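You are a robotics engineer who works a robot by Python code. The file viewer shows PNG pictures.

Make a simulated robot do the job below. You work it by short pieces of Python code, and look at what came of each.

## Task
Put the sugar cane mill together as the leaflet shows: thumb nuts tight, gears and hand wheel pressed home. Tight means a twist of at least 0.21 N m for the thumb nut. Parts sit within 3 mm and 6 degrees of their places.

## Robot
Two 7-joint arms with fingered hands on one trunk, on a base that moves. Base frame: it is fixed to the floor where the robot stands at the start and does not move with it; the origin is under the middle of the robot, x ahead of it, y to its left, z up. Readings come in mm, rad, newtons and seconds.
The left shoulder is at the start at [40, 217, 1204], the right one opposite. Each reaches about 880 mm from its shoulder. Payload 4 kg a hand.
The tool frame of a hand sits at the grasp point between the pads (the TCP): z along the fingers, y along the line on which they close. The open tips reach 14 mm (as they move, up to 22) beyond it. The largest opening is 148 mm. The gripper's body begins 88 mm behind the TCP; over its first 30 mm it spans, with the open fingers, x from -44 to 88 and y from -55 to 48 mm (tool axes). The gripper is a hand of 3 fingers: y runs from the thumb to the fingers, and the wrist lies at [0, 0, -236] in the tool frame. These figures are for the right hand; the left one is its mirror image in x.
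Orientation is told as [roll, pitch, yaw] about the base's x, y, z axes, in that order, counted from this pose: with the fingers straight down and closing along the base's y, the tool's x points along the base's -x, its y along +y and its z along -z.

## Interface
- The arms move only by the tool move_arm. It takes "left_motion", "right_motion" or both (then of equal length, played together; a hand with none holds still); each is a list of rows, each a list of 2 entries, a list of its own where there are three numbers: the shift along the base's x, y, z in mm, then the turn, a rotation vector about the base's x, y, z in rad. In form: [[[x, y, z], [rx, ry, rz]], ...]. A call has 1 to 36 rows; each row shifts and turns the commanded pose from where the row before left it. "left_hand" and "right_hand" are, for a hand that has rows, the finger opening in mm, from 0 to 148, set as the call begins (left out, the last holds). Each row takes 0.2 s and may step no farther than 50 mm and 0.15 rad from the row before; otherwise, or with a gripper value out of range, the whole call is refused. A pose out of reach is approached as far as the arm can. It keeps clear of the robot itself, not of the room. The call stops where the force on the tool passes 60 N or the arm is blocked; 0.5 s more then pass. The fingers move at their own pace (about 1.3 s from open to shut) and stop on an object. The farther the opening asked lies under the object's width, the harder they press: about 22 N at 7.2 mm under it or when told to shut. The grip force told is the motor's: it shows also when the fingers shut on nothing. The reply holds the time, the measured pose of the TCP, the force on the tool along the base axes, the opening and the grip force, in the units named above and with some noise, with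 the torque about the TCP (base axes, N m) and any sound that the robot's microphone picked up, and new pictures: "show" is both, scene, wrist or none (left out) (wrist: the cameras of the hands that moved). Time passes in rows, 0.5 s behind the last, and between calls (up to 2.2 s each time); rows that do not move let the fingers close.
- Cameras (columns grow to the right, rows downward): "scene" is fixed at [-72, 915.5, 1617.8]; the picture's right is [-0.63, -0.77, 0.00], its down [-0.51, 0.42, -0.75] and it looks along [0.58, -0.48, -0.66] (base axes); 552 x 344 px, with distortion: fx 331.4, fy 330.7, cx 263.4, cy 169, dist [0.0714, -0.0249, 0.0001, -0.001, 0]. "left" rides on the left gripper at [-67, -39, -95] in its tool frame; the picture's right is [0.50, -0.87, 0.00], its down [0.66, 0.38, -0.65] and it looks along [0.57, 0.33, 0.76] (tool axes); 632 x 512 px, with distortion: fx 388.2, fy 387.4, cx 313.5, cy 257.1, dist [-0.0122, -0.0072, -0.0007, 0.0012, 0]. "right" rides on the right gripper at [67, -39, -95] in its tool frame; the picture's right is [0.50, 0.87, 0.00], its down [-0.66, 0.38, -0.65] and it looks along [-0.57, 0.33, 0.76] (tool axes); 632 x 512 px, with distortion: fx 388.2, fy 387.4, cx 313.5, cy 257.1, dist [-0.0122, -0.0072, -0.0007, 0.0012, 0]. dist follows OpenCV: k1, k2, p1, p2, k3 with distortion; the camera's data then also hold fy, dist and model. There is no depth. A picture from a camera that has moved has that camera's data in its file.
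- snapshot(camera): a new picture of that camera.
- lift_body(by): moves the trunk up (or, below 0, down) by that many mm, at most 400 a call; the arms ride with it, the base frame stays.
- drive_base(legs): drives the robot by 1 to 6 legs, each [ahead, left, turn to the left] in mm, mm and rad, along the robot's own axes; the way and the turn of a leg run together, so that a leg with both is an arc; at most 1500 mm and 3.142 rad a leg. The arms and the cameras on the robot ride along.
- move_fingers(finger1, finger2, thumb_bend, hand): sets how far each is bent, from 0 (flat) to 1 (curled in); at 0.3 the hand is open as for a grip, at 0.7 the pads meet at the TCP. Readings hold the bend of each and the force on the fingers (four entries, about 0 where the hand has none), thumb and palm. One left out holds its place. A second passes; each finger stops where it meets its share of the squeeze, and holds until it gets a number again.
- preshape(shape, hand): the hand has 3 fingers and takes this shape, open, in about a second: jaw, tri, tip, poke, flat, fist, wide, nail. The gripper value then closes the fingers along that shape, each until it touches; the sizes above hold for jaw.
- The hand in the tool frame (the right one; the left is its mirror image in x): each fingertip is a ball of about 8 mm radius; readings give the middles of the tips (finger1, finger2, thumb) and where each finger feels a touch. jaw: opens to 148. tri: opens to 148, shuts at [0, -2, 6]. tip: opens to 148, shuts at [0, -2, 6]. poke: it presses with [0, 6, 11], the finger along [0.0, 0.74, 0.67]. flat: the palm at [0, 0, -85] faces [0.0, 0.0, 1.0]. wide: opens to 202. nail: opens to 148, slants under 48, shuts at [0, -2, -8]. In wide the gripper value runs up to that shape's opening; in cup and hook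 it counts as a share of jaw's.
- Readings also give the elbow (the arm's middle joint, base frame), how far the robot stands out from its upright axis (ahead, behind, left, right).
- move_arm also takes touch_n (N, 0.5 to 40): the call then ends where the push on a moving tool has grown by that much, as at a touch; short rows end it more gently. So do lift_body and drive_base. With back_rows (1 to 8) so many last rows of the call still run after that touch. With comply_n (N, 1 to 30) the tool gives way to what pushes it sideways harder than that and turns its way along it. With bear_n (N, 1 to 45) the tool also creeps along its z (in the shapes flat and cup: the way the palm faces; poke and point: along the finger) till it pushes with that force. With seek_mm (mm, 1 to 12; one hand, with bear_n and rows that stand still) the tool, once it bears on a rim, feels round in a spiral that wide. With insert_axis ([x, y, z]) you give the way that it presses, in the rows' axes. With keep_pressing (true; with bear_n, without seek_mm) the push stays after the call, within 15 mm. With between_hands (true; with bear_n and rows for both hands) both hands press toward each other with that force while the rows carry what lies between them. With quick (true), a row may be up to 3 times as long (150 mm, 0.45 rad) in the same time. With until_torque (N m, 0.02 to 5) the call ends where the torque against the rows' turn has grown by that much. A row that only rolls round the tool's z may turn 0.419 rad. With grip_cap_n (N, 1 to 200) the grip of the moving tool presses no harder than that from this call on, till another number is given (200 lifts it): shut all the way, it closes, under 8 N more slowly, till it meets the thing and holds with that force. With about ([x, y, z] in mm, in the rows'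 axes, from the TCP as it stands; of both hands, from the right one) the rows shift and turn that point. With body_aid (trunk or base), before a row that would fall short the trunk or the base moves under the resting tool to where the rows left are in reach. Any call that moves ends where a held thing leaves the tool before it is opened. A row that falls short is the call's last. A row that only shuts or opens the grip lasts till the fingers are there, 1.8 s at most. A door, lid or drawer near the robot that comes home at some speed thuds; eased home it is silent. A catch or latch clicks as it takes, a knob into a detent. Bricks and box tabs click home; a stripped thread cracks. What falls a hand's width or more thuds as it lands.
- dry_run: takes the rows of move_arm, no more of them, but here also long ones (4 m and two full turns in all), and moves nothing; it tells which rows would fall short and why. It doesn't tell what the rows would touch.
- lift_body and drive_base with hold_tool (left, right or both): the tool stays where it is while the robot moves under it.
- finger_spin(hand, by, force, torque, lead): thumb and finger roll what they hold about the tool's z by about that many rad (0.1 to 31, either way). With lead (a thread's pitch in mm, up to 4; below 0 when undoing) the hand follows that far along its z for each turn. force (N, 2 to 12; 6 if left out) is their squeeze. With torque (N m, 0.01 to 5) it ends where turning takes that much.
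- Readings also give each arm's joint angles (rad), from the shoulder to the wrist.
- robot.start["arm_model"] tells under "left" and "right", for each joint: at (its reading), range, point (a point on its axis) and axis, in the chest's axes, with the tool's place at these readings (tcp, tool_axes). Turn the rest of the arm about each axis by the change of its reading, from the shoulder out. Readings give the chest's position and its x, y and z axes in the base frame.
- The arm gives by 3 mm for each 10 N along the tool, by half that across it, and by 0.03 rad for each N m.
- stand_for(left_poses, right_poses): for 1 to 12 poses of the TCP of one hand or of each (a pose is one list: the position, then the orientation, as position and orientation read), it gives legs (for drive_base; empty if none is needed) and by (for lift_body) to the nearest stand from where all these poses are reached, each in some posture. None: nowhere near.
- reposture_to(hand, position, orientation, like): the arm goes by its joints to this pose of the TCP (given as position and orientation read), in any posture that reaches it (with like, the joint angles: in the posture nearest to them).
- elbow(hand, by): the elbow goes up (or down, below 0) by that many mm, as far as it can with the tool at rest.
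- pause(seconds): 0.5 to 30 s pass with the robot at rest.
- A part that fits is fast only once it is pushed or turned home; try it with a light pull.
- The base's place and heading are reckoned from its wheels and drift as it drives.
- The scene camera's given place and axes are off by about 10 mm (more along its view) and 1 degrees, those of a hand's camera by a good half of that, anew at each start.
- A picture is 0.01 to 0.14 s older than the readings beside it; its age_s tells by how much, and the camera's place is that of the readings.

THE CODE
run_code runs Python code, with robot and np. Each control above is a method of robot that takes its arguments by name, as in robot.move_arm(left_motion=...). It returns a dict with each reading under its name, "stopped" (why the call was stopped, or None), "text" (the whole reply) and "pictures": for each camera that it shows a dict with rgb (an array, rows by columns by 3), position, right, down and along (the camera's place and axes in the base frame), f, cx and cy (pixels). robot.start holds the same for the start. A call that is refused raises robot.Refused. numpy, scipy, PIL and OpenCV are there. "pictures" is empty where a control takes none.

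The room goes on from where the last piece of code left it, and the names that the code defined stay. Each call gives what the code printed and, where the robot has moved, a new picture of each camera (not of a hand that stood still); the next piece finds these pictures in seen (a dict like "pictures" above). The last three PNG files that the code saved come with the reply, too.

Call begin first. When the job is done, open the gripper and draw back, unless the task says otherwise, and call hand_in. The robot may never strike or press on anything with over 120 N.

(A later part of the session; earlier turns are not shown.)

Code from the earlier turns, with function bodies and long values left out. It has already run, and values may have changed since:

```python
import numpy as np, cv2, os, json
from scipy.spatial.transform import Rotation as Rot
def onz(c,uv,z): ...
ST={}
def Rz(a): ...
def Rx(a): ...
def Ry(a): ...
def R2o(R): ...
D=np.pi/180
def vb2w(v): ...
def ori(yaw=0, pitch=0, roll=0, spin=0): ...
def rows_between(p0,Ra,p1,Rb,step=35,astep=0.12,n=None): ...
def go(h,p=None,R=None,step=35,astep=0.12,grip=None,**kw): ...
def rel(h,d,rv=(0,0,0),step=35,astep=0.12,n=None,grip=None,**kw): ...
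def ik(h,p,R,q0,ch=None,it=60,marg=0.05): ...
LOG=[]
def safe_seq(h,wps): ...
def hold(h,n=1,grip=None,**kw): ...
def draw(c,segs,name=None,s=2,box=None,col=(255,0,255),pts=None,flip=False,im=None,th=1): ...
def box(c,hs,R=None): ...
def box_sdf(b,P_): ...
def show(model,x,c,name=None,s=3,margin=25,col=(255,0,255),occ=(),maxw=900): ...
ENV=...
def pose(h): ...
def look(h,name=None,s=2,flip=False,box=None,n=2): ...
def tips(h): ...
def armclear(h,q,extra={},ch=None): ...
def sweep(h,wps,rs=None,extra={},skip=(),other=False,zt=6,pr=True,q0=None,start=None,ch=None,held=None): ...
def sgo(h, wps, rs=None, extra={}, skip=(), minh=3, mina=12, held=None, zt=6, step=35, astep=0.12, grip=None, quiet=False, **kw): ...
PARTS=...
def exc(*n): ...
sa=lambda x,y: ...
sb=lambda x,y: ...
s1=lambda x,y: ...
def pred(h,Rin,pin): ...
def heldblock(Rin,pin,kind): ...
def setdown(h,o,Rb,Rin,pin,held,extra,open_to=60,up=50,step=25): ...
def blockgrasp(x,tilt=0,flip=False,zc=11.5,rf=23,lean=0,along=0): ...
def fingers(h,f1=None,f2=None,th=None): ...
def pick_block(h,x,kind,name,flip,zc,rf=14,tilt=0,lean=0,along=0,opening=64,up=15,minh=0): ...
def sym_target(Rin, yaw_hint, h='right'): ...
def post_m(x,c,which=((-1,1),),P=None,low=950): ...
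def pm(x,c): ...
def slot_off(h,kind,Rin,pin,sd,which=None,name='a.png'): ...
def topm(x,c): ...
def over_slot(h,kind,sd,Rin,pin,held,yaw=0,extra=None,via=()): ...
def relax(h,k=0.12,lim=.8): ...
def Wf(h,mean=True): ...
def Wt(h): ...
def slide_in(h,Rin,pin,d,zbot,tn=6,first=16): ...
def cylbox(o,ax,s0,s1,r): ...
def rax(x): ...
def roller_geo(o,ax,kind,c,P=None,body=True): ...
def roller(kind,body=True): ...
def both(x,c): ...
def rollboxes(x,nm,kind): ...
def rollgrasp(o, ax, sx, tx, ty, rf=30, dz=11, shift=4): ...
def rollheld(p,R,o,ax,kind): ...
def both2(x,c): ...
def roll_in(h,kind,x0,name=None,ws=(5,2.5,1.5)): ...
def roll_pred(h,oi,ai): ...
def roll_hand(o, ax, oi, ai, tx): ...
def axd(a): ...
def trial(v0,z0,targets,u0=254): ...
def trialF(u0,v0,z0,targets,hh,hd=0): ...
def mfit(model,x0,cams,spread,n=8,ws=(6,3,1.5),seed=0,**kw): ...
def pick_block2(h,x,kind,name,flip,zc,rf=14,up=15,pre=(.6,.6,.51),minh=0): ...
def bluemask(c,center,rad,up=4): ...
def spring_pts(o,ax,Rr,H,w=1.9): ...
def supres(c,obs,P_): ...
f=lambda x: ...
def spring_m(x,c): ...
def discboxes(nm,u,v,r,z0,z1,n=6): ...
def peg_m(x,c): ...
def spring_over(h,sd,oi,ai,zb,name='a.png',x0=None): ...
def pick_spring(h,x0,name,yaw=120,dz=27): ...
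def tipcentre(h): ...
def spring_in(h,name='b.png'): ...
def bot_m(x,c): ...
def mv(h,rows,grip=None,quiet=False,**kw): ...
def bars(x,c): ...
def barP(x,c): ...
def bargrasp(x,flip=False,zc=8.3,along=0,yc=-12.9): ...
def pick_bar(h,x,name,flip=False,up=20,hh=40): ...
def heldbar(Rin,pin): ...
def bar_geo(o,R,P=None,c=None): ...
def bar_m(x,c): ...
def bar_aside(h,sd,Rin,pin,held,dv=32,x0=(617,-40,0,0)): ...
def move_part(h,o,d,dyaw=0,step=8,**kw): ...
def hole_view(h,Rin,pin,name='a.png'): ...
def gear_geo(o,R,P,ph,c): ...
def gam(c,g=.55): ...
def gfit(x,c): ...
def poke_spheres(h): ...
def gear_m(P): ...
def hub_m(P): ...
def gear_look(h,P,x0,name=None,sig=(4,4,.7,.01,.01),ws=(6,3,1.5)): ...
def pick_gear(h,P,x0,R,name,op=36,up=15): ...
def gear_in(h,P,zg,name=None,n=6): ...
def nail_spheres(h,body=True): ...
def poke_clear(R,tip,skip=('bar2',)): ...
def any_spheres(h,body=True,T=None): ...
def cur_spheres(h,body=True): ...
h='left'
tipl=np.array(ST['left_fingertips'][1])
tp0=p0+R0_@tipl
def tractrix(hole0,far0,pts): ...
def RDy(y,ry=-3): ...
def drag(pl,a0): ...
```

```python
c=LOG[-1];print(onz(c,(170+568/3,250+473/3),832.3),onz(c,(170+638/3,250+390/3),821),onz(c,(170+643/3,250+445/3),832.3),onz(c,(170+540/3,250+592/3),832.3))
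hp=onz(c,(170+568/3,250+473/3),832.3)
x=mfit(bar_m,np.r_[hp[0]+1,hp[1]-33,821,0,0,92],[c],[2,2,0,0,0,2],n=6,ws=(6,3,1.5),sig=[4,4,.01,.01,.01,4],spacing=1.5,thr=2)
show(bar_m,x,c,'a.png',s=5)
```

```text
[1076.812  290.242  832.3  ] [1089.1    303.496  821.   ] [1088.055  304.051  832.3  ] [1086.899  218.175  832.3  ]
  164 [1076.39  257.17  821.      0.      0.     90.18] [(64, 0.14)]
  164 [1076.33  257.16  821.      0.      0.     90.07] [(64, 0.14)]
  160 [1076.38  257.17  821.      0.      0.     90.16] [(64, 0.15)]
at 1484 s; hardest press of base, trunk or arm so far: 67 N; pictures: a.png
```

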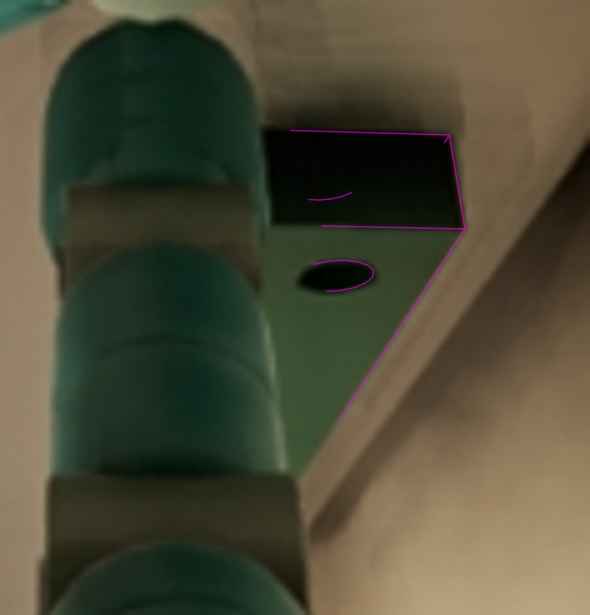

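```python
BAR2=x.copy();PARTS['bar2']=box([x[0],x[1],827],[47,12,6],Rz(x[5]*D)) if False else (np.array([x[0],x[1],827.]),np.array([47.,12,6]),Rz(x[5]*D))
rel('left',[0,0,30],step=8,quiet=True)
fingers('left',None,.44,None);print(ST['left_fingertips'])
h='left';S_=cur_spheres(h);tip=np.array(ST['left_fingertips'][1]);HOLE=np.array([1076.3,290.2,838.])
res=[]
for yaw in range(130,191,10):
  for rx in (0,-4,-8,-12):
    for ry in (0,-4,-8):
      R=Rx(rx*D)@Ry(ry*D)@ori(yaw);p=HOLE-R@tip
      Pw=S_[:,:3]@R.T+p
      dd={k:float((box_sdf(ENV[k],Pw)-S_[:,3]).min()) for k in ['wall','leaf','stand']}
      tb=float((box_sdf(ENV['table'],Pw)-S_[:,3])[S_[:,4]!=1].min())
      q,e1,e2=ik(h,p,R,np.array(ST['left_joint angles']),None,it=30,marg=0.0);ac=armclear(h,q,PARTS)
      res.append((min(dd['wall'],dd['leaf'],tb+8,ac[0]),yaw,rx,ry,p.round(0),{k:round(v) for k,v in dd.items()},round(tb),ac,round(e1,1)))
res.sort(key=lambda a:-a[0])
for r_ in res[:10]: print(r_)
```

```text
tips r [13.5 74.9 27. ] z [-17.5   7.2 -33. ] bend [0.85, 0.33, 0.96] {}
[[11.2, -7.6, -17.5], [64.8, 37.5, 7.2], [0.4, 27.0, -33.0]]
(24.11404621750603, 140, -8, -8, array([1050.,  360.,  832.]), {'wall': 24, 'leaf': 45, 'stand': 50}, 17, (29.7, 'wall', 22), np.float64(0.2))
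(23.949438349388174, 170, -12, -4, array([1019.,  338.,  831.]), {'wall': 24, 'leaf': 34, 'stand': 31}, 17, (27.1, 'leaf', 22), np.float64(0.0))
(23.868132296230442, 160, -8, -4, array([1028.,  348.,  834.]), {'wall': 24, 'leaf': 31, 'stand': 41}, 20, (23.9, 'leaf', 22), np.float64(0.0))
(23.844737848320847, 150, -8, -8, array([1038.,  355.,  831.]), {'wall': 24, 'leaf': 35, 'stand': 43}, 16, (28.4, 'leaf', 22), np.float64(0.0))
(23.77714588326353, 150, -8, -4, array([1039.,  355.,  834.]), {'wall': 24, 'leaf': 43, 'stand': 47}, 19, (24.8, 'wall', 22), np.float64(0.0))
(23.5, 140, -4, -8, array([1050.,  361.,  837.]), {'wall': 24, 'leaf': 30, 'stand': 51}, 22, (23.5, 'leaf', 22), np.float64(0.0))
(23.436303277040793, 160, -12, -4, array([1028.,  347.,  830.]), {'wall': 24, 'leaf': 46, 'stand': 40}, 15, (35.4, 'wall', 22), np.float64(0.0))
(23.100877965059908, 170, -12, 0, array([1019.,  339.,  835.]), {'wall': 23, 'leaf': 41, 'stand': 35}, 21, (27.7, 'wall', 22), np.float64(0.1))
(22.35272350653713, 150, -12, -4, array([1039.,  355.,  829.]), {'wall': 24, 'leaf': 57, 'stand': 45}, 14, (24.8, 'wall', 22), np.float64(0.0))
(21.6, 150, -4, -4, array([1039.,  355.,  838.]), {'wall': 24, 'leaf': 29, 'stand': 48}, 24, (21.6, 'leaf', 22), np.float64(0.0))
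at 1486 s; hardest press of base, trunk or arm so far: 67 N; pictures: scene, left
```

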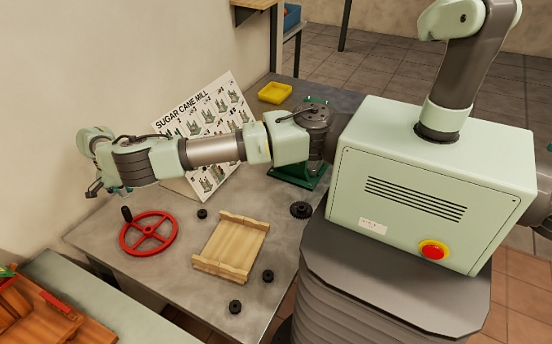

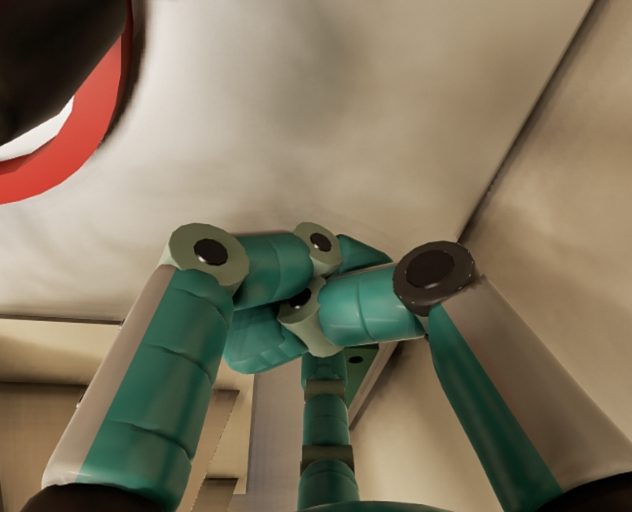

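```python
hold('left',1,grip_cap_n=200);fingers('left',.82,.44,.95);hold('left',4);tips('left');print(ST['left_fingertips'])
h='left';S_=cur_spheres(h);tip=np.array(ST['left_fingertips'][1]);HOLE=np.array([1076.3,290.2,838.])
res=[]
for yaw in range(120,191,10):
  for rx in (0,-4,-8,-12):
    for ry in (0,-4,-8):
      R=Rx(rx*D)@Ry(ry*D)@ori(yaw);p=HOLE-R@tip
      Pw=S_[:,:3]@R.T+p
      dd={k:float((box_sdf(ENV[k],Pw)-S_[:,3]).min()) for k in ['wall','leaf','stand']}
      tb=float((box_sdf(ENV['table'],Pw)-S_[:,3])[S_[:,4]!=1].min())
      q,e1,e2=ik(h,p,R,np.array(ST['left_joint angles']),None,it=30,marg=0.0);ac=armclear(h,q,PARTS)
      res.append((round(min(dd['wall'],dd['leaf'],tb+8,ac[0])),yaw,rx,ry,p.round(0),{k:round(v) for k,v in dd.items()},round(tb),ac,round(e1,1)))
res.sort(key=lambda a:-a[0])
for r_ in res[:14]: print(r_)
```

```text
l t=1487 p=[1034.3  424.7  860.6] o=[  1.3   6.6 128.2] F=[0.4 0.5 0.1] T=[-0.01 -0.    0.  ] gap=24.6 gf=0.0 ff=[0.  0.  0.1 0. ] q=[ 1.72  2.29 -1.99  1.1  -1.82  1.37  0.64]
  tips r [ 9.7 56.8 26.1] z [-10.8   5.9 -31.7] bend [0.81, 0.44, 0.98] {}
l t=1489 p=[1034.3  424.7  860.6] o=[  1.3   6.6 128.2] F=[-0.6  0.4  1.4] T=[-0.01  0.03  0.02] gap=22.4 gf=0.0 ff=[0.  0.  0.1 0. ] q=[ 1.72  2.29 -1.99  1.1  -1.82  1.37  0.64]
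  tips r [ 9.7 56.8 26. ] z [-10.8   5.9 -30.6] bend [0.81, 0.44, 0.96] {}
[[8.6, -4.5, -10.8], [49.2, 28.4, 5.9], [-0.4, 26.0, -30.6]]
(19, 150, -8, -8, array([1047.,  339.,  833.]), {'wall': 21, 'leaf': 26, 'stand': 38}, 14, (18.7, 'leaf', 22), np.float64(0.0))
(19, 150, -12, -8, array([1047.,  339.,  830.]), {'wall': 21, 'leaf': 40, 'stand': 37}, 11, (32.3, 'wall', 22), np.float64(0.0))
(19, 160, -8, -4, array([1039.,  334.,  835.]), {'wall': 19, 'leaf': 26, 'stand': 32}, 17, (18.9, 'leaf', 22), np.float64(0.0))
(19, 160, -12, -4, array([1039.,  333.,  832.]), {'wall': 19, 'leaf': 39, 'stand': 31}, 14, (23.8, 'wall', 22), np.float64(0.0))
(19, 160, -12, -8, array([1039.,  333.,  830.]), {'wall': 20, 'leaf': 32, 'stand': 28}, 11, (24.7, 'leaf', 22), np.float64(0.1))
(18, 140, -8, -8, array([1056.,  343.,  834.]), {'wall': 18, 'leaf': 34, 'stand': 44}, 15, (23.4, 'wall', 22), np.float64(0.0))
(18, 140, -12, -8, array([1056.,  343.,  830.]), {'wall': 18, 'leaf': 48, 'stand': 43}, 11, (23.4, 'wall', 22), np.float64(0.0))
(17, 170, -12, -4, array([1032.,  327.,  833.]), {'wall': 17, 'leaf': 30, 'stand': 23}, 14, (22.8, 'leaf', 22), np.float64(0.0))
(16, 150, -4, -4, array([1048.,  340.,  838.]), {'wall': 20, 'leaf': 23, 'stand': 42}, 20, (15.8, 'wall', 22), np.float64(0.1))
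(16, 150, -8, -4, array([1048.,  339.,  835.]), {'wall': 20, 'leaf': 35, 'stand': 41}, 17, (15.8, 'wall', 22), np.float64(0.0))
(16, 150, -12, -4, array([1048.,  339.,  832.]), {'wall': 20, 'leaf': 49, 'stand': 40}, 13, (15.7, 'wall', 22), np.float64(0.0))
(16, 170, -12, -8, array([1032.,  326.,  830.]), {'wall': 19, 'leaf': 22, 'stand': 20}, 12, (15.5, 'leaf', 22), np.float64(0.0))
(15, 180, -12, 0, array([1027.,  319.,  838.]), {'wall': 15, 'leaf': 30, 'stand': 22}, 18, (19.7, 'wall', 22), np.float64(0.0))
(14, 140, -4, -8, array([1056.,  344.,  837.]), {'wall': 18, 'leaf': 21, 'stand': 45}, 19, (14.0, 'leaf', 22), np.float64(0.0))
at 1489 s; hardest press of base, trunk or arm so far: 67 N; pictures: scene
```

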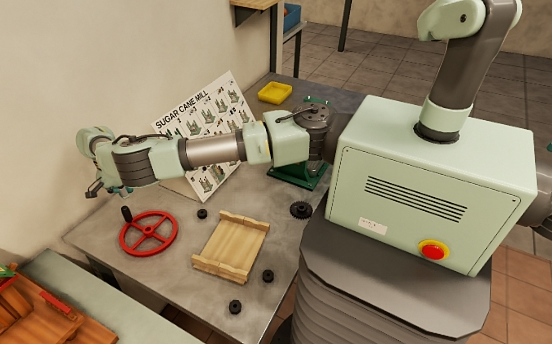

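```python
def RDy(y,ry=-7,rx=-8): return Rx(rx*D)@Ry(ry*D)@ori(y)
RD=RDy(144);tip=np.array(ST['left_fingertips'][1]);pD=HOLE-RD@tip
r=sgo('left',[(pD+[-6,20,28],RD),(pD+[0,0,12],RD)],extra=exc('bar2'),step=10,touch_n=5,mina=10);hold('left',2,quiet=True)
if not r['stopped']:
    r=rel('left',[0,0,-18],step=1,touch_n=6)
    r=hold('left',3);tips('left')
    p,R=pose('left');print('tip',(p+R@np.array(ST['left_fingertips'][1])).round(1))
c=look('left')
draw(c,bar_m(BAR2,c)[0],'a.png',s=3,box=(170,250,450,512))
```

```text
l t=1494 p=[1052.9  342.2  845.6] o=[  2.1  10.7 144.8] F=[-0.1 -0.2  0.1] T=[ 0.01 -0.03  0.03] gap=22.6 gf=0.0 ff=[0.  0.  0.1 0.1] q=[ 1.83  2.21 -2.05  1.16 -1.9   1.26  1.15]
  arm clear (25.6, 'leaf', 22)
l t=1498 p=[1053.2  341.9  836.2] o=[  2.6  11.8 144.8] F=[ 1.2 -0.1  4.7] T=[-0.22 -0.11  0.  ] gap=22.6 gf=2.0 ff=[0.1 4.4 0.  0. ] q=[ 1.89  2.22 -2.07  1.15 -1.93  1.25  1.13]
  STOPPED: stopped in row 15 (left hand): the force on the tool changed by as much as was asked; the commanded pose now l
l t=1499 p=[1053.1  341.6  836.9] o=[  2.5  11.4 144.6] F=[-1.1 -1.7  5.7] T=[-0.34 -0.11 -0.14] gap=22.0 gf=3.6 ff=[0.  5.9 0.  0. ] q=[ 1.88  2.22 -2.08  1.14 -1.93  1.26  1.13]
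  tips r [ 9.7 54.9 25.9] z [-10.8   8.2 -30.4] bend [0.81, 0.44, 0.97] {'left_touch': [None, [48.2, 33.8, 17.5], None]}
tip [1077.   291.5  839.5]
at 1499 s; hardest press of base, trunk or arm so far: 67 N; pictures: scene, left, a.png
```

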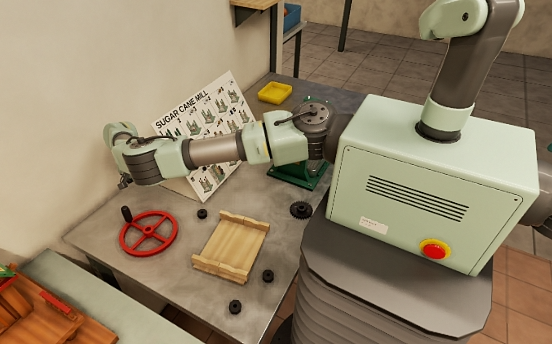

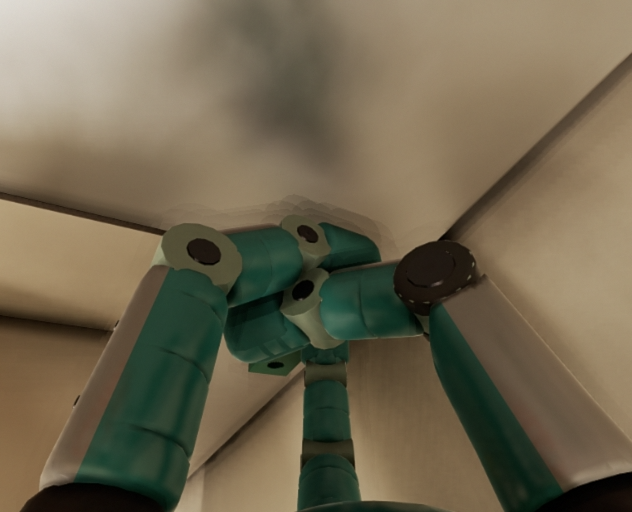

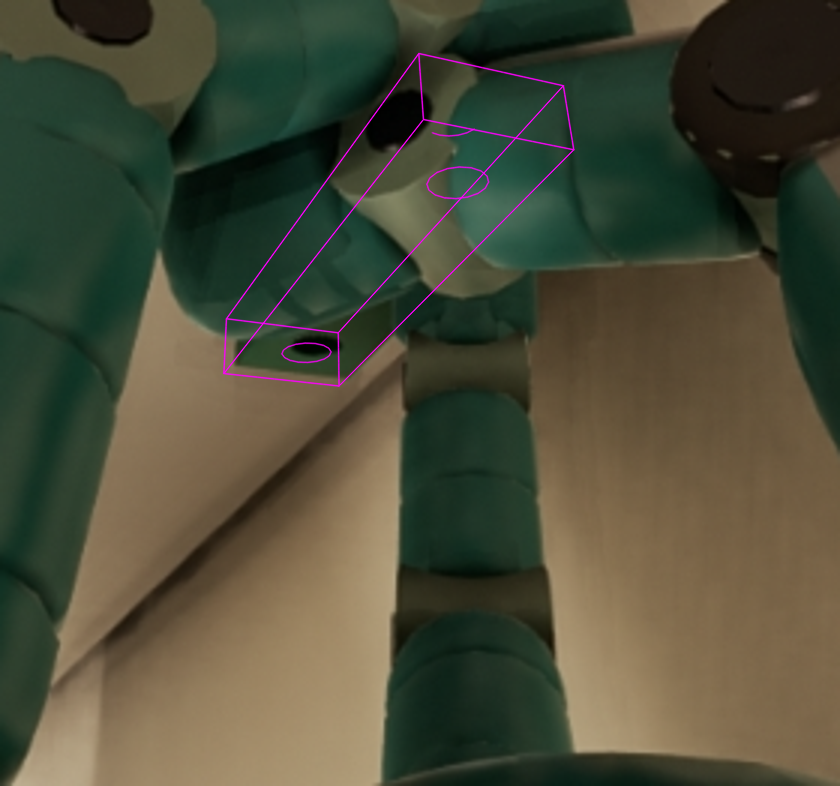

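```python
r=rel('left',[-8,29,0],step=2.5,touch_n=12);r=hold('left',2);tips('left')
p,R=pose('left');tp=p+R@np.array(ST['left_fingertips'][1]);print('tip',tp.round(1))
c=look('left');cen,yw=tractrix(HOLE[:2],HOLE[:2]+[0,-66],[tp[:2]])
draw(c,bar_m(np.r_[cen,821,0,0,yw],c)[0],'a.png',s=3,box=(170,250,450,512))
```

```text
l t=1502 p=[1044.9  373.8  833.5] o=[  2.1  10.7 144.8] F=[ 0.3 -0.4  1. ] T=[0.01 0.03 0.02] gap=22.1 gf=0.0 ff=[0.1 0.  0.  0. ] q=[ 1.85  2.27 -2.06  1.15 -1.91  1.25  1.09]
l t=1503 p=[1044.9  373.8  833.5] o=[  2.1  10.7 144.8] F=[ 0.3 -0.6 -0.3] T=[-0.03  0.01  0.01] gap=22.1 gf=0.2 ff=[0.  0.  0.1 0. ] q=[ 1.85  2.27 -2.06  1.15 -1.91  1.25  1.09]
  tips r [ 9.7 55.6 25.9] z [-10.8   6.7 -30.4] bend [0.81, 0.44, 0.96] {}
tip [1067.9  322.8  836.8]
at 1503 s; hardest press of base, trunk or arm so far: 67 N; pictures: scene, left, a.png
```

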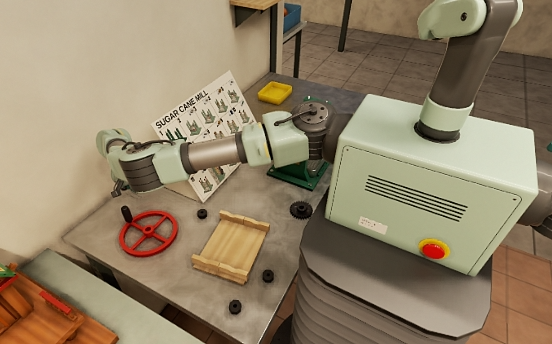

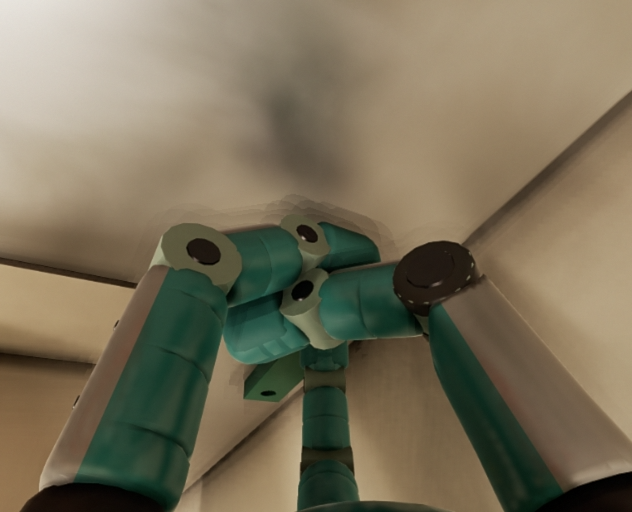

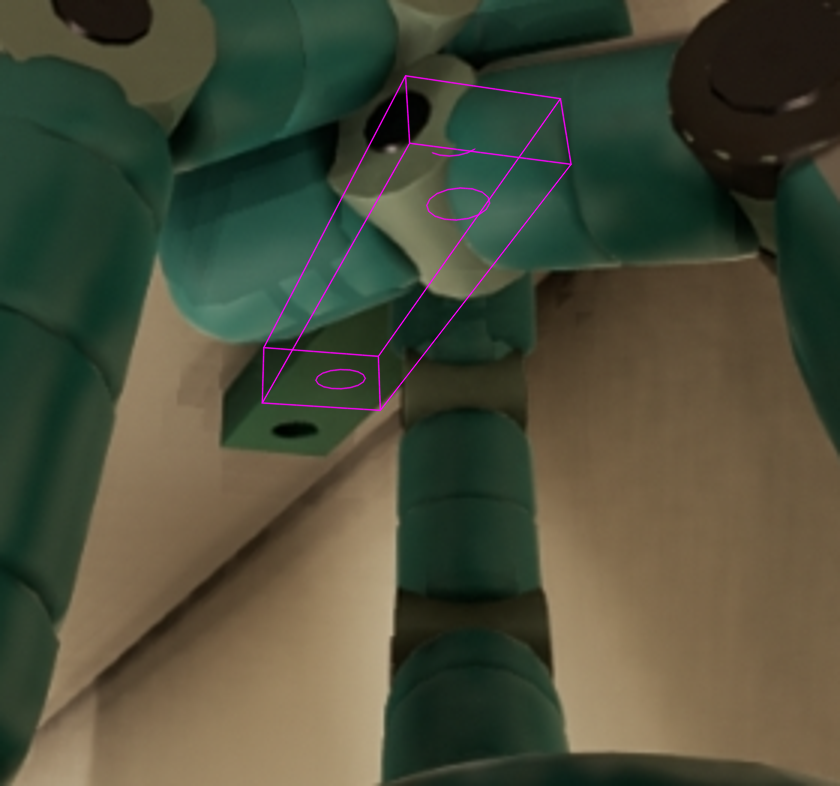

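```python
c=LOG[-1];print(onz(c,(170+294/3,250+430/3),832.3))
rel('left',[-10,25,35],step=8,quiet=True);fingers('left',.45,.45,.45);hold('left',3,quiet=True)
c=look('left');hp=onz(LOG[-2],(170+294/3,250+430/3),832.3)
x=mfit(bar_m,np.r_[hp[0],hp[1]+33,821,0,0,91],[c],[2,2,0,0,0,2],n=6,ws=(6,3,1.5),sig=[4,4,.01,.01,.01,4],spacing=1.5,thr=2)
show(bar_m,x,c,'a.png',s=5)
```

```text
[1076.574  229.233  832.3  ]
  tips r [34.9 54.3 17.1] z [6.9 6.1 1.1] bend [0.56, 0.45, 0.61] {}
  319 [1075.66  263.13  821.      0.      0.     90.61] [(150, 0.22)]
  319 [1075.65  263.13  821.      0.      0.     90.61] [(150, 0.22)]
  319 [1075.66  263.12  821.      0.      0.     90.61] [(150, 0.22)]
at 1507 s; hardest press of base, trunk or arm so far: 67 N; pictures: scene, left, a.png
```

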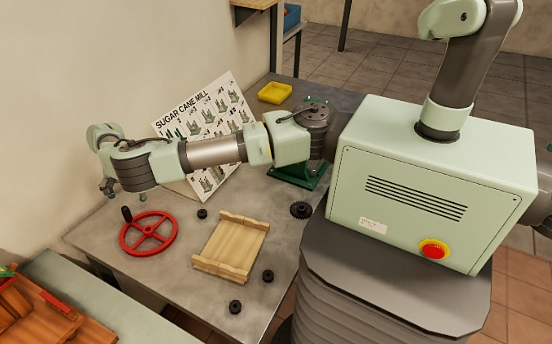

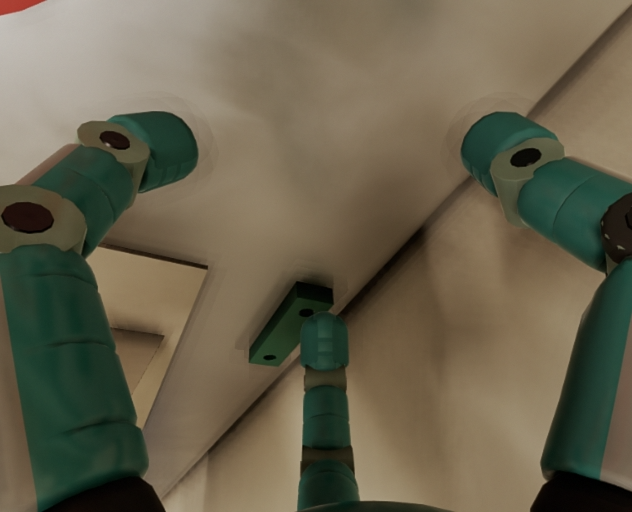

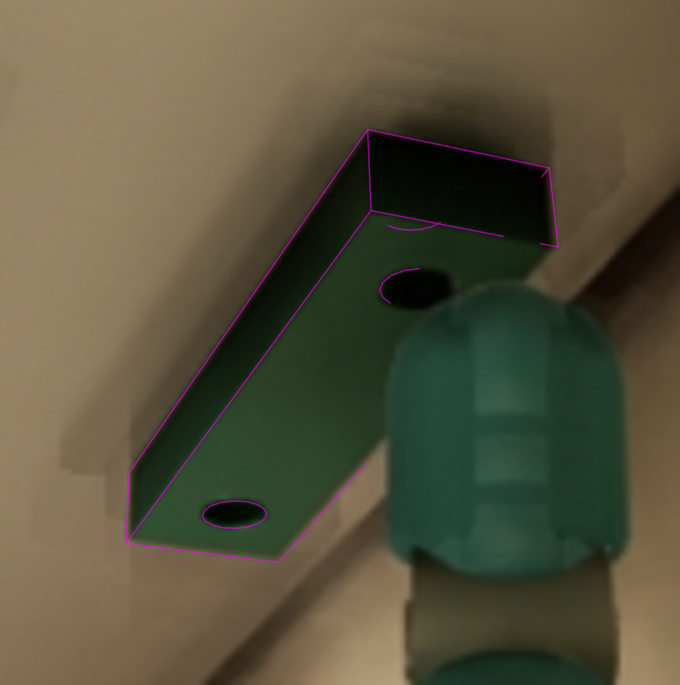

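```python
BAR2=x.copy();PARTS['bar2']=(np.array([x[0],x[1],827.]),np.array([47.,12,6]),Rz(x[5]*D))
fingers('left',.45,.28,.95);fingers('left',.8,.28,.95);hold('left',3,quiet=True);tips('left');print(ST['left_fingertips'])
RD=RDy(138,-4,-5);tip=np.array(ST['left_fingertips'][1])
HOLE=np.r_[x[:2]+33*np.array([np.cos(x[5]*D),np.sin(x[5]*D)]),838.];pD=HOLE-RD@tip;print(HOLE,pD)
r=sgo('left',[(pD+[-4,10,28],RD),(pD+[0,0,10],RD)],extra=exc('bar2'),step=10,touch_n=5,mina=10);hold('left',2,quiet=True)
def tipw(h='left',k=1):
    p,R=pose(h);return p+R@np.array(ST[h+'_fingertips'][k])
def st():
    h='left';print('tip',tipw().round(1),'F',vb2w(ST[h+'_force']).round(1),'ff',ST[h+'_finger forces'][1],'tl',ST[h+'_fingertips'][1],(ST.get(h+'_touch') or [0,0])[1])
if not r['stopped']:
    r=rel('left',[0,0,-16],step=.7,touch_n=2.5)
    r=hold('left',3,quiet=True);st()
    for i in range(5):
        mv('left',rows_between(np.zeros(3),np.eye(3),[0,2.5,0],np.eye(3),n=1)+[[[0,0,0],[0,0,0]]]*3,quiet=True);st()
c=look('left')
draw(c,bar_m(BAR2,c)[0],'a.png',s=3,box=(170,250,450,512))
```

```text
tips r [54.1 79.5 14.4] z [  6.    6.2 -16.1] bend [0.45, 0.32, 0.79] {}
  tips r [ 6.2 84.5 25.3] z [ -2.1   5.2 -33.2] bend [0.73, 0.28, 0.96] {}
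  tips r [ 8.7 84.5 25.2] z [ -7.4   5.2 -30.6] bend [0.8, 0.28, 0.96] {}
[[7.4, -4.5, -7.4], [73.0, 42.6, 5.2], [0.0, 25.2, -30.6]]
[1075.307  296.126  838.   ] [1049.262  376.62   834.362]
l t=1513 p=[1049.4  376.6  844.6] o=[  1.2   6.2 138.4] F=[-0.3  0.1  0.2] T=[-0.03 -0.04  0.02] gap=21.6 gf=0.2 ff=[0.  0.  0.1 0.1] q=[ 1.78  2.18 -2.08  1.06 -1.83  1.32  0.92]
  arm clear (13.4, 'wall', 22)
l t=1518 p=[1049.4  376.5  833.6] o=[  1.3   6.8 138.4] F=[ 0.4 -1.2  2.2] T=[-0.12 -0.04 -0.01] gap=21.6 gf=0.9 ff=[0.1 2.  0.  0. ] q=[ 1.84  2.2  -2.1   1.04 -1.86  1.32  0.9 ]
  STOPPED: stopped in row 20 (left hand): the force on the tool changed by as much as was asked; the commanded pose now l
tip [1078.   293.3  840.4] F [-0.5 -0.1 -0.1] ff 0.1 tl [76.7, 43.3, 2.6] 0
tip [1075.3  298.6  837.5] F [0.9 0.1 1.4] ff 2.3 tl [72.6, 42.4, 5.1] [70.8, 42.1, 9.8]
tip [1076.6  300.8  836.2] F [ 0.3 -0.8  2.9] ff 2.8 tl [73.7, 41.7, 6.3] [72.9, 39.0, 11.2]
tip [1075.8  306.   836.9] F [-0.4 -1.4  4.4] ff 4.3 tl [71.3, 40.2, 5.7] [70.6, 41.1, 10.8]
tip [1077.5  304.9  838.3] F [-0.7 -0.1  2. ] ff 1.3 tl [75.2, 41.7, 4.5] [74.8, 40.3, 11.6]
tip [1068.8  302.1  841.7] F [ 0.1 -0.2 -0.3] ff 0.0 tl [72.6, 51.4, 0.5] 0
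at 1527 s; hardest press of base, trunk or arm so far: 67 N; pictures: scene, left, a.png
```

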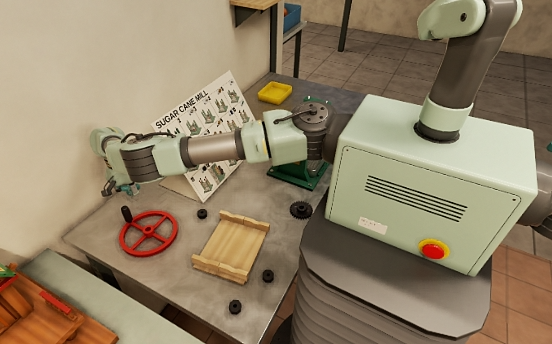

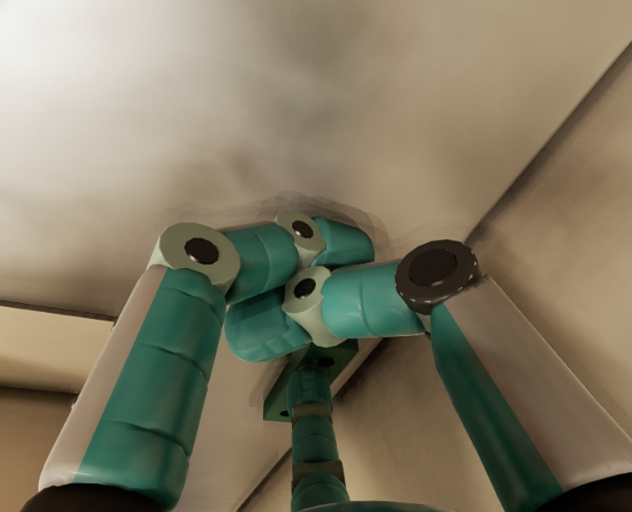

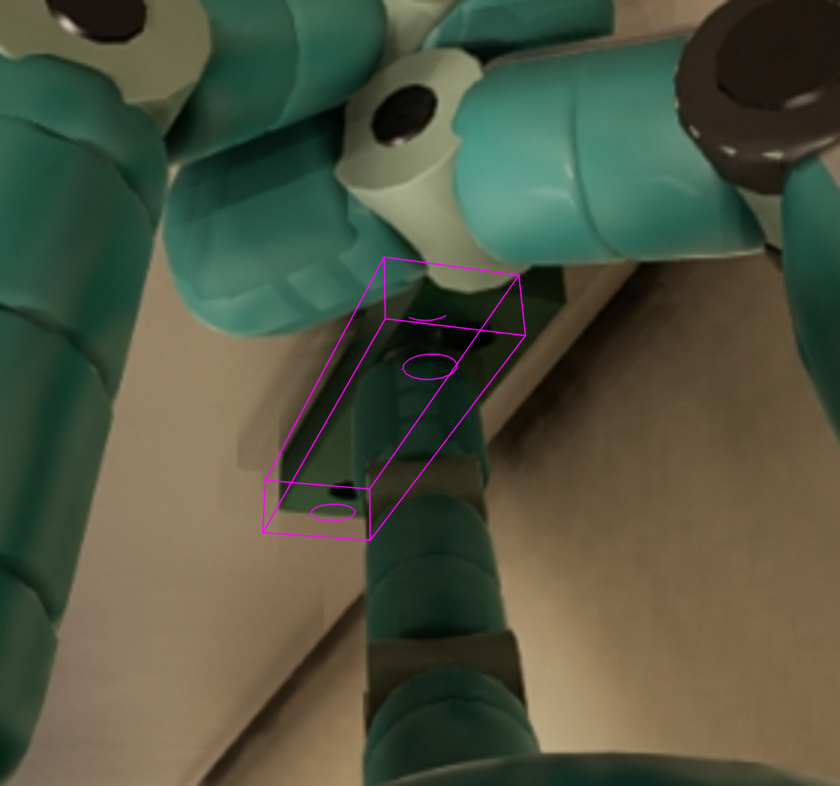

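```python
rel('left',[-12,10,35],step=8,quiet=True);fingers('left',.5,.5,.5);fingers('left',.5,.5,.5)
hold('left',2,100,quiet=True);hold('left',4);tips('left');print(ST['left_shape'],ST['left_fingertips'])
c=look('left')
x=mfit(bar_m,BAR2+[1,10,0,0,0,-2],[c],[2,3,0,0,0,2],n=8,ws=(6,3,1.5),sig=[4,4,.01,.01,.01,4],spacing=1.5,thr=2)
show(bar_m,x,c,'a.png',s=5)
```

```text
tips r [32.  57.5 11.2] z [ 5.3  9.2 -3.4] bend [0.57, 0.43, 0.62] {}
  tips r [45.3 45.7 45.7] z [6.1 5.5 6.2] bend [0.5, 0.5, 0.5] {}
l t=1533 p=[1037.4  398.7  868.1] o=[  0.8   6.2 138.2] F=[ 0.6  0.3 -0.3] T=[0.   0.   0.02] gap=98.5 gf=0.0 ff=[0. 0. 0. 0.] q=[ 1.7   2.26 -1.99  1.17 -1.85  1.35  0.93]
  tips r [58.2 57.5 58.3] z [6.2 5.7 6.6] bend [0.43, 0.43, 0.44] {}
jaw [[-50.4, 29.2, 6.2], [49.7, 29.0, 5.7], [-0.3, -58.3, 6.6]]
  267 [1077.38  275.42  821.      0.      0.     89.5 ] [(112, 0.17)]
  267 [1077.37  275.42  821.      0.      0.     89.5 ] [(112, 0.17)]
  264 [1077.37  275.39  821.      0.      0.     89.52] [(111, 0.17)]
at 1533 s; hardest press of base, trunk or arm so far: 67 N; pictures: scene, left, a.png
```

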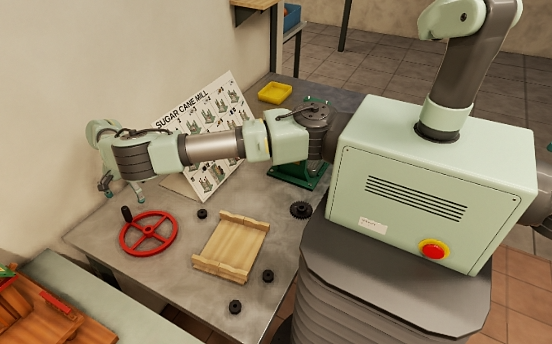

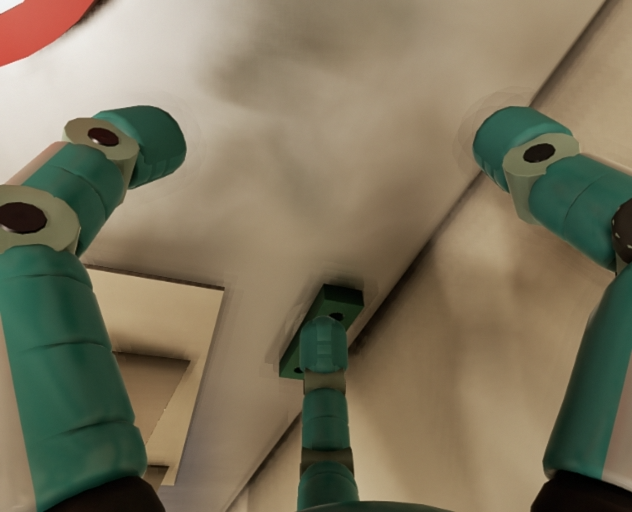

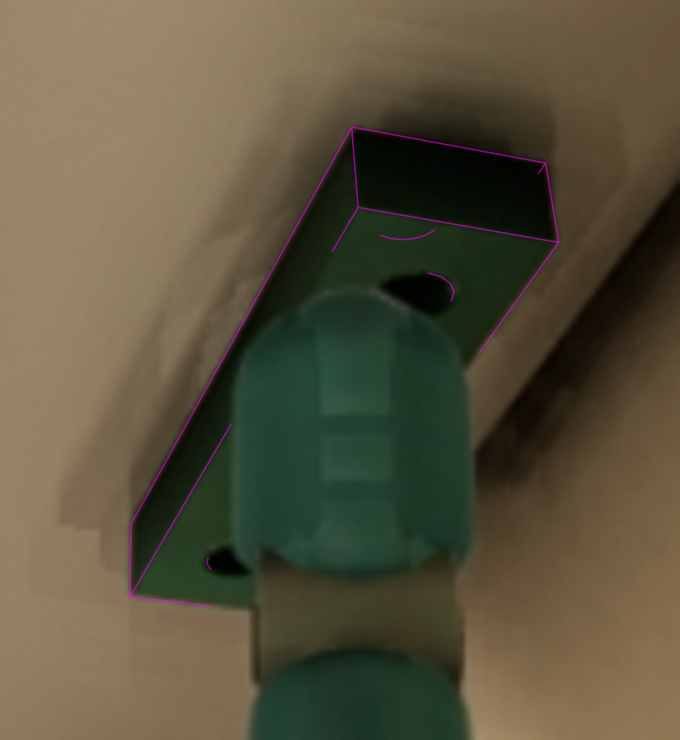

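```python
BAR2=x.copy();PARTS['bar2']=(np.array([x[0],x[1],827.]),np.array([47.,12,6]),Rz(x[5]*D))
HOLE=np.r_[x[:2]+33*np.array([np.cos(x[5]*D),np.sin(x[5]*D)]),838.]
tip=np.array([49.7,29.,6])
for pl in [[(1077.7,308.4,158,-2,-1),(1068,345,155,-1,-1),(1052,385,150,0,0)],[(1077.7,308.4,150,-3,-1),(1068,345,150,-3,-1),(1052,385,150,-3,-1)],[(1077.7,308.4,158,-2,-1),(1066,345,158,-2,-1),(1048,380,158,-2,-1)]]:
    wps=[(np.r_[q[:2],838]-RDy(*q[2:])@tip,RDy(*q[2:])) for q in pl];print([w[0].round(0) for w in wps],[(wps[0][0]+wps[0][1]@t)[2].round(1) for t in np.array(ST['left_fingertips'])])
    sweep('left',wps,extra=exc('bar2'),skip=('table',));cen,yw=tractrix(HOLE[:2],HOLE[:2]+[0,-66],[q[:2] for q in pl[1:]]);print(cen,yw)
```

```text
[array([1042.,  354.,  842.]), array([1035.,  392.,  843.]), array([1023.,  435.,  844.])] [np.float64(833.9), np.float64(838.3), np.float64(835.2)]
  hand (16.5, 'wall', 'f2', 1.0) arm (12.8, 'wall', 22)  
  hand (16.5, 'wall', 'f2', 0.0) arm (12.8, 'wall', 22)  
  hand (-6.5, 'wheel5', 'f1', 1.0) arm (16.1, 'wall', 22)  
[1060.578  353.134] 105.06614990408252
[array([1049.,  358.,  842.]), array([1039.,  395.,  842.]), array([1023.,  435.,  842.])] [np.float64(832.4), np.float64(838.3), np.float64(835.7)]
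  hand (17.5, 'wall', 'wrist', 1.0) arm (10.4, 'wall', 22)  
  hand (17.5, 'wall', 'wrist', 0.0) arm (10.4, 'wall', 22)  
  hand (-8.7, 'wheel5', 'f1', 1.0) arm (20.1, 'wall', 22)  
[1060.578  353.134] 105.06614990408252
[array([1042.,  354.,  842.]), array([1031.,  391.,  842.]), array([1013.,  426.,  842.])] [np.float64(833.9), np.float64(838.3), np.float64(835.2)]
  hand (16.5, 'wall', 'f2', 1.0) arm (12.8, 'wall', 22)  
  hand (16.5, 'wall', 'f2', 0.0) arm (12.8, 'wall', 22)  
  hand (-7.3, 'wheel4', 'f1', 1.0) arm (24.5, 'wall', 22)  
[1058.229  348.625] 108.05791545382607
at 1533 s; hardest press of base, trunk or arm so far: 67 N; pictures: none, as the robot has not moved
```

```python
RD=RDy(158,-2,-1);pD=HOLE-RD@tip
r=sgo('left',[(pD+[-2,8,26],RD),(pD+[0,0,8],RD)],extra=exc('bar2'),step=10,touch_n=5,mina=10);hold('left',2,quiet=True)
Z3=[[[0,0,0],[0,0,0]]]*2
def stepdrag(d,n):
    for i in range(n):
        mv('left',rows_between(np.zeros(3),np.eye(3),d,np.eye(3),step=1.5)+Z3,quiet=True);st()
if not r['stopped']:
    r=rel('left',[0,0,-14],step=.7,touch_n=2.5)
    r=hold('left',3,quiet=True);st();stepdrag([-.8,4,0],4)
c=look('left');tp=tipw();cen,yw=tractrix(HOLE[:2],HOLE[:2]+[0,-66],[tp[:2]])
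draw(c,bar_m(np.r_[cen,821,0,0,yw],c)[0],'a.png',s=3,box=(170,200,450,462))
```

```text
l t=1536 p=[1042.2  353.8  850.2] o=[  0.3   2.  158.4] F=[ 0.5  1.  -0.1] T=[0.01 0.   0.01] gap=98.6 gf=0.0 ff=[0.  0.1 0.2 0. ] q=[ 1.78  2.13 -2.09  1.1  -1.91  1.4   1.35]
  arm clear (14.0, 'wall', 22)
l t=1540 p=[1042.1  353.7  844.5] o=[  0.2   2.1 158.2] F=[-0.5  0.5  0.6] T=[ 0.03 -0.01  0.01] gap=98.6 gf=0.0 ff=[0. 0. 0. 0.] q=[ 1.8   2.13 -2.11  1.08 -1.91  1.38  1.35]
  STOPPED: stopped in row 11 (left hand): the force on the tool changed by as much as was asked; the commanded pose now l
tip [1077.6  308.3  840.8] F [ 0.2 -0.4  0. ] ff 0.0 tl [49.7, 29.0, 5.7] 0
tip [1077.   312.6  841. ] F [-0.1 -0.5  0.8] ff 0.7 tl [49.7, 29.0, 5.7] [55.2, 26.4, 15.4]
tip [1076.2  316.6  840.7] F [-0.8  0.7  0. ] ff 0.0 tl [49.7, 29.0, 5.7] 0
tip [1076.4  320.4  840.9] F [-0.5 -0.1  0.2] ff 0.1 tl [50.9, 28.8, 5.7] 0
tip [1075.8  324.4  841. ] F [ 0.4  0.5 -0.4] ff 0.1 tl [50.9, 28.8, 5.7] 0
at 1545 s; hardest press of base, trunk or arm so far: 67 N; pictures: scene, left, a.png
```

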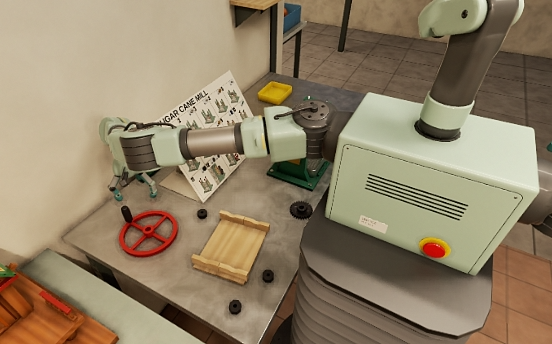

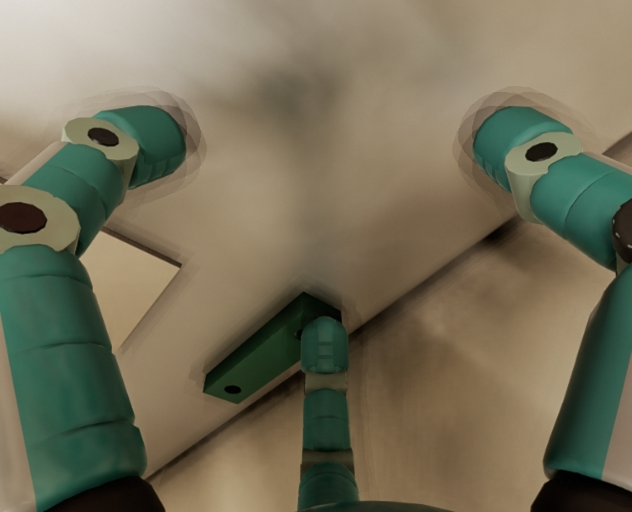

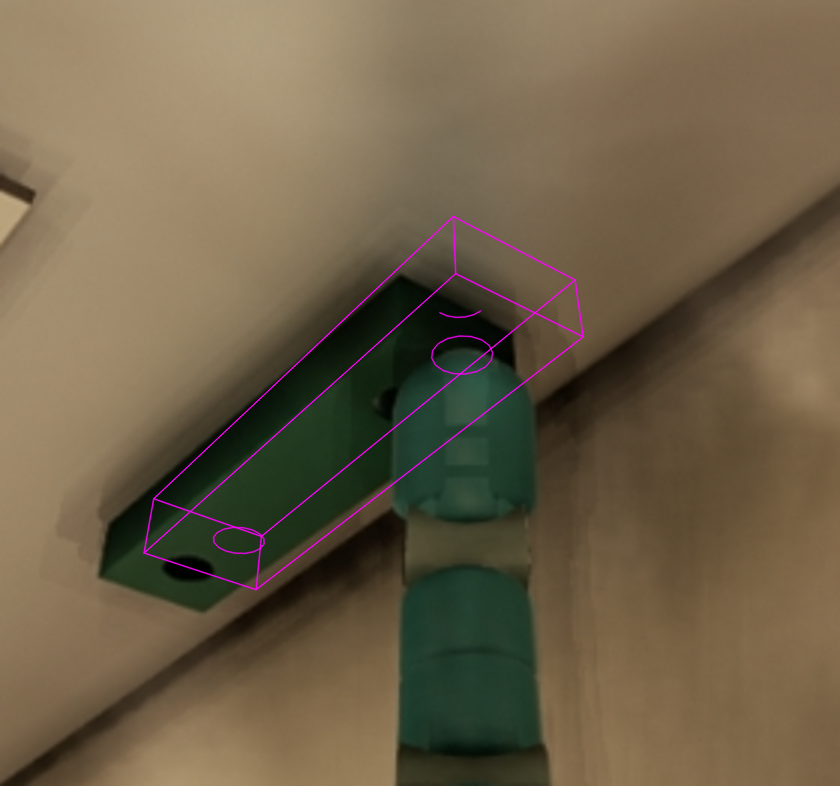

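```python
rel('left',[0,0,3],n=1,quiet=True);go('left',pD+[0,0,3.5],RD,step=6,quiet=True)
r=hold('left',6,bear_n=3);st()
def beardrag(d,n=3,step=1.5):
    r=mv('left',rows_between(np.zeros(3),np.eye(3),d,np.eye(3),step=step)+Z3,quiet=True,bear_n=n);st();return r
beardrag([-1,8,0]);beardrag([-1,8,0])
c=look('left');tp=tipw();cen,yw=tractrix(HOLE[:2],HOLE[:2]+[0,-66],[tp[:2]])
draw(c,bar_m(np.r_[cen,821,0,0,yw],c)[0],'a.png',s=3,box=(170,200,450,462))
```

```text
l t=1548 p=[1044.3  355.   842.9] o=[  0.1   2.8 158.3] F=[-0.3  1.2  2.7] T=[-0.14 -0.14  0.02] gap=99.5 gf=0.1 ff=[0.  3.9 0.1 0. ] q=[ 1.79  2.13 -2.11  1.1  -1.9   1.36  1.37]
tip [1081.   309.4  839.8] F [-0.3  1.2  2.7] ff 3.9 tl [50.8, 28.8, 5.6] [52.2, 29.6, 15.2]
tip [1079.2  313.7  841.3] F [-0.4 -1.6  3.4] ff 3.2 tl [50.8, 30.3, 5.5] [54.2, 29.4, 15.6]
tip [1077.1  323.9  840.4] F [-0.1 -0.9  3.8] ff 3.6 tl [50.0, 28.4, 6.1] [50.1, 33.7, 14.9]
at 1552 s; hardest press of base, trunk or arm so far: 67 N; pictures: scene, a.png
```

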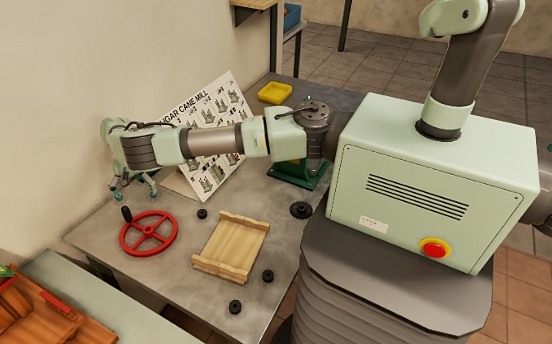

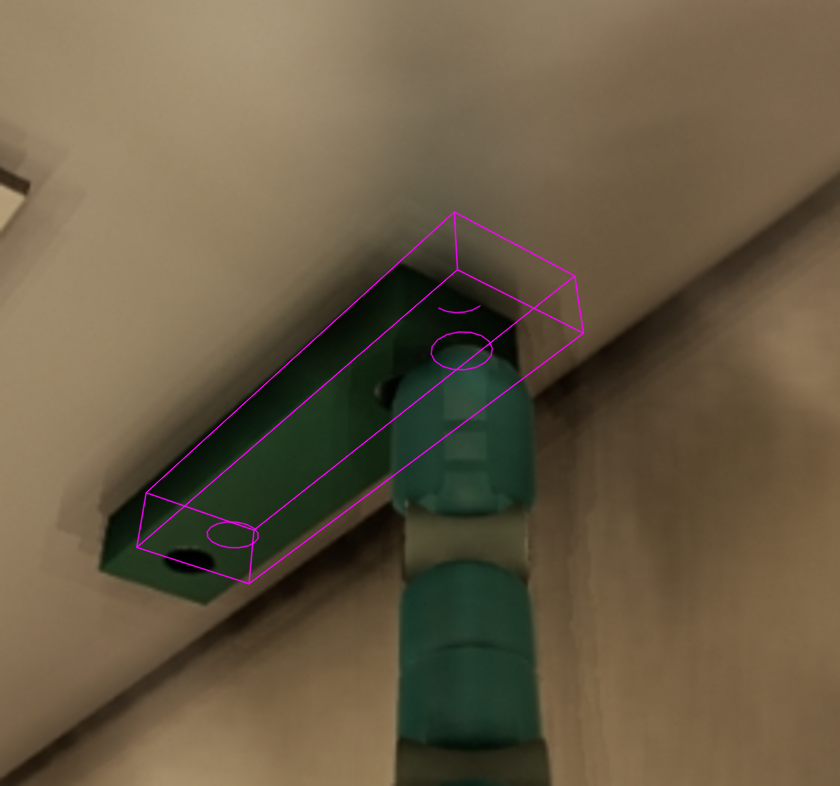

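```python
rel('left',[-6,14,30],step=8,quiet=True);hold('left',2,quiet=True)
c=look('left');x=mfit(bar_m,BAR2,[c],[2,3,0,0,0,2],n=6,ws=(6,3,1.5),sig=[4,4,.01,.01,.01,4],spacing=1.5,thr=2)
BAR2=x.copy();PARTS['bar2']=(np.array([x[0],x[1],827.]),np.array([47.,12,6]),Rz(x[5]*D))
h='left';res=[]
for nm,t2 in [('.28',[73.,42.6,5.2]),('.23',[78.5,45.3,1.5]),('.19',[81.8,47.8,-2.])]:
  T2=np.array([[8.6,-4.5,-10.8],t2,[0,25.2,-30.6]]);S_=any_spheres(h,True,T2);tip=T2[1];TP=np.array([x[0],x[1]-47-11,832.])
  for yaw in range(130,166,5):
    for rx in (0,-2,-4,-6,-8):
      for ry in (0,-2,-4,-6):
        R=RDy(yaw,ry,rx);p=TP-R@tip;Pw=S_[:,:3]@R.T+p
        dd={k:float((box_sdf(ENV[k],Pw)-S_[:,3]).min()) for k in ['wall','leaf','stand']}
        tb=float((box_sdf(ENV['table'],Pw)-S_[:,3])[S_[:,4]!=1].min());bb=float((box_sdf(PARTS['bar2'],Pw)-S_[:,3])[S_[:,4]!=1].min())
        if min(dd['wall'],dd['leaf'],tb+6,bb+4)<5: continue
        q,e1,e2=ik(h,p,R,np.array(ST['left_joint angles']),None,it=20,marg=0.0);ac=armclear(h,q,PARTS)
        res.append((round(min(dd['wall'],dd['leaf'],tb+6,bb+4,ac[0]),1),nm,yaw,rx,ry,p.round(0),{k:round(v) for k,v in dd.items()},round(tb),round(bb),ac))
res.sort(key=lambda a:-a[0])
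for r_ in res[:12]: print(r_)
```

```text
382 [1078.61  274.9   821.      0.      0.     89.44] [(168, 0.19)]
  382 [1078.6   274.9   821.      0.      0.     89.44] [(168, 0.19)]
  380 [1078.6   274.9   821.      0.      0.     89.44] [(167, 0.19)]
(6.6, '.23', 145, -8, 0, array([1040.,  298.,  822.]), {'wall': 14, 'leaf': 23, 'stand': 12}, 4, 8, (6.6, 'wall', 22))
(5.9, '.19', 140, -6, -2, array([1047.,  305.,  820.]), {'wall': 15, 'leaf': 22, 'stand': 14}, 1, 2, (5.9, 'leaf', 18))
(5.7, '.23', 140, -8, -4, array([1048.,  301.,  819.]), {'wall': 20, 'leaf': 17, 'stand': 13}, 1, 2, (8.0, 'leaf', 18))
(5.7, '.19', 150, -8, 0, array([1032.,  298.,  819.]), {'wall': 21, 'leaf': 17, 'stand': 4}, 0, 17, (5.7, 'leaf', 18))
(5.6, '.23', 145, -8, -2, array([1040.,  298.,  821.]), {'wall': 22, 'leaf': 16, 'stand': 10}, 2, 9, (5.6, 'leaf', 18))
(5.6, '.19', 145, -8, 0, array([1039.,  302.,  818.]), {'wall': 15, 'leaf': 25, 'stand': 8}, 0, 9, (7.9, 'wall', 22))
(5.3, '.23', 140, -8, -2, array([1048.,  301.,  821.]), {'wall': 15, 'leaf': 24, 'stand': 15}, 2, 1, (7.6, 'wall', 22))
(4.6, '.23', 140, -8, -6, array([1048.,  301.,  818.]), {'wall': 22, 'leaf': 11, 'stand': 11}, 0, 2, (4.6, 'leaf', 22))
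(4.3, '.19', 140, -6, -4, array([1047.,  305.,  818.]), {'wall': 21, 'leaf': 15, 'stand': 13}, 0, 2, (4.3, 'leaf', 18))
(3.7, '.28', 145, -8, 0, array([1043.,  294.,  826.]), {'wall': 11, 'leaf': 23, 'stand': 17}, 8, 6, (3.7, 'wall', 22))
(3.6, '.19', 145, -6, 0, array([1039.,  302.,  821.]), {'wall': 15, 'leaf': 21, 'stand': 10}, 3, 9, (3.6, 'leaf', 18))
(3.1, '.23', 140, -6, -2, array([1048.,  302.,  824.]), {'wall': 15, 'leaf': 20, 'stand': 17}, 5, 2, (3.1, 'leaf', 18))
at 1554 s; hardest press of base, trunk or arm so far: 67 N; pictures: scene, left
```

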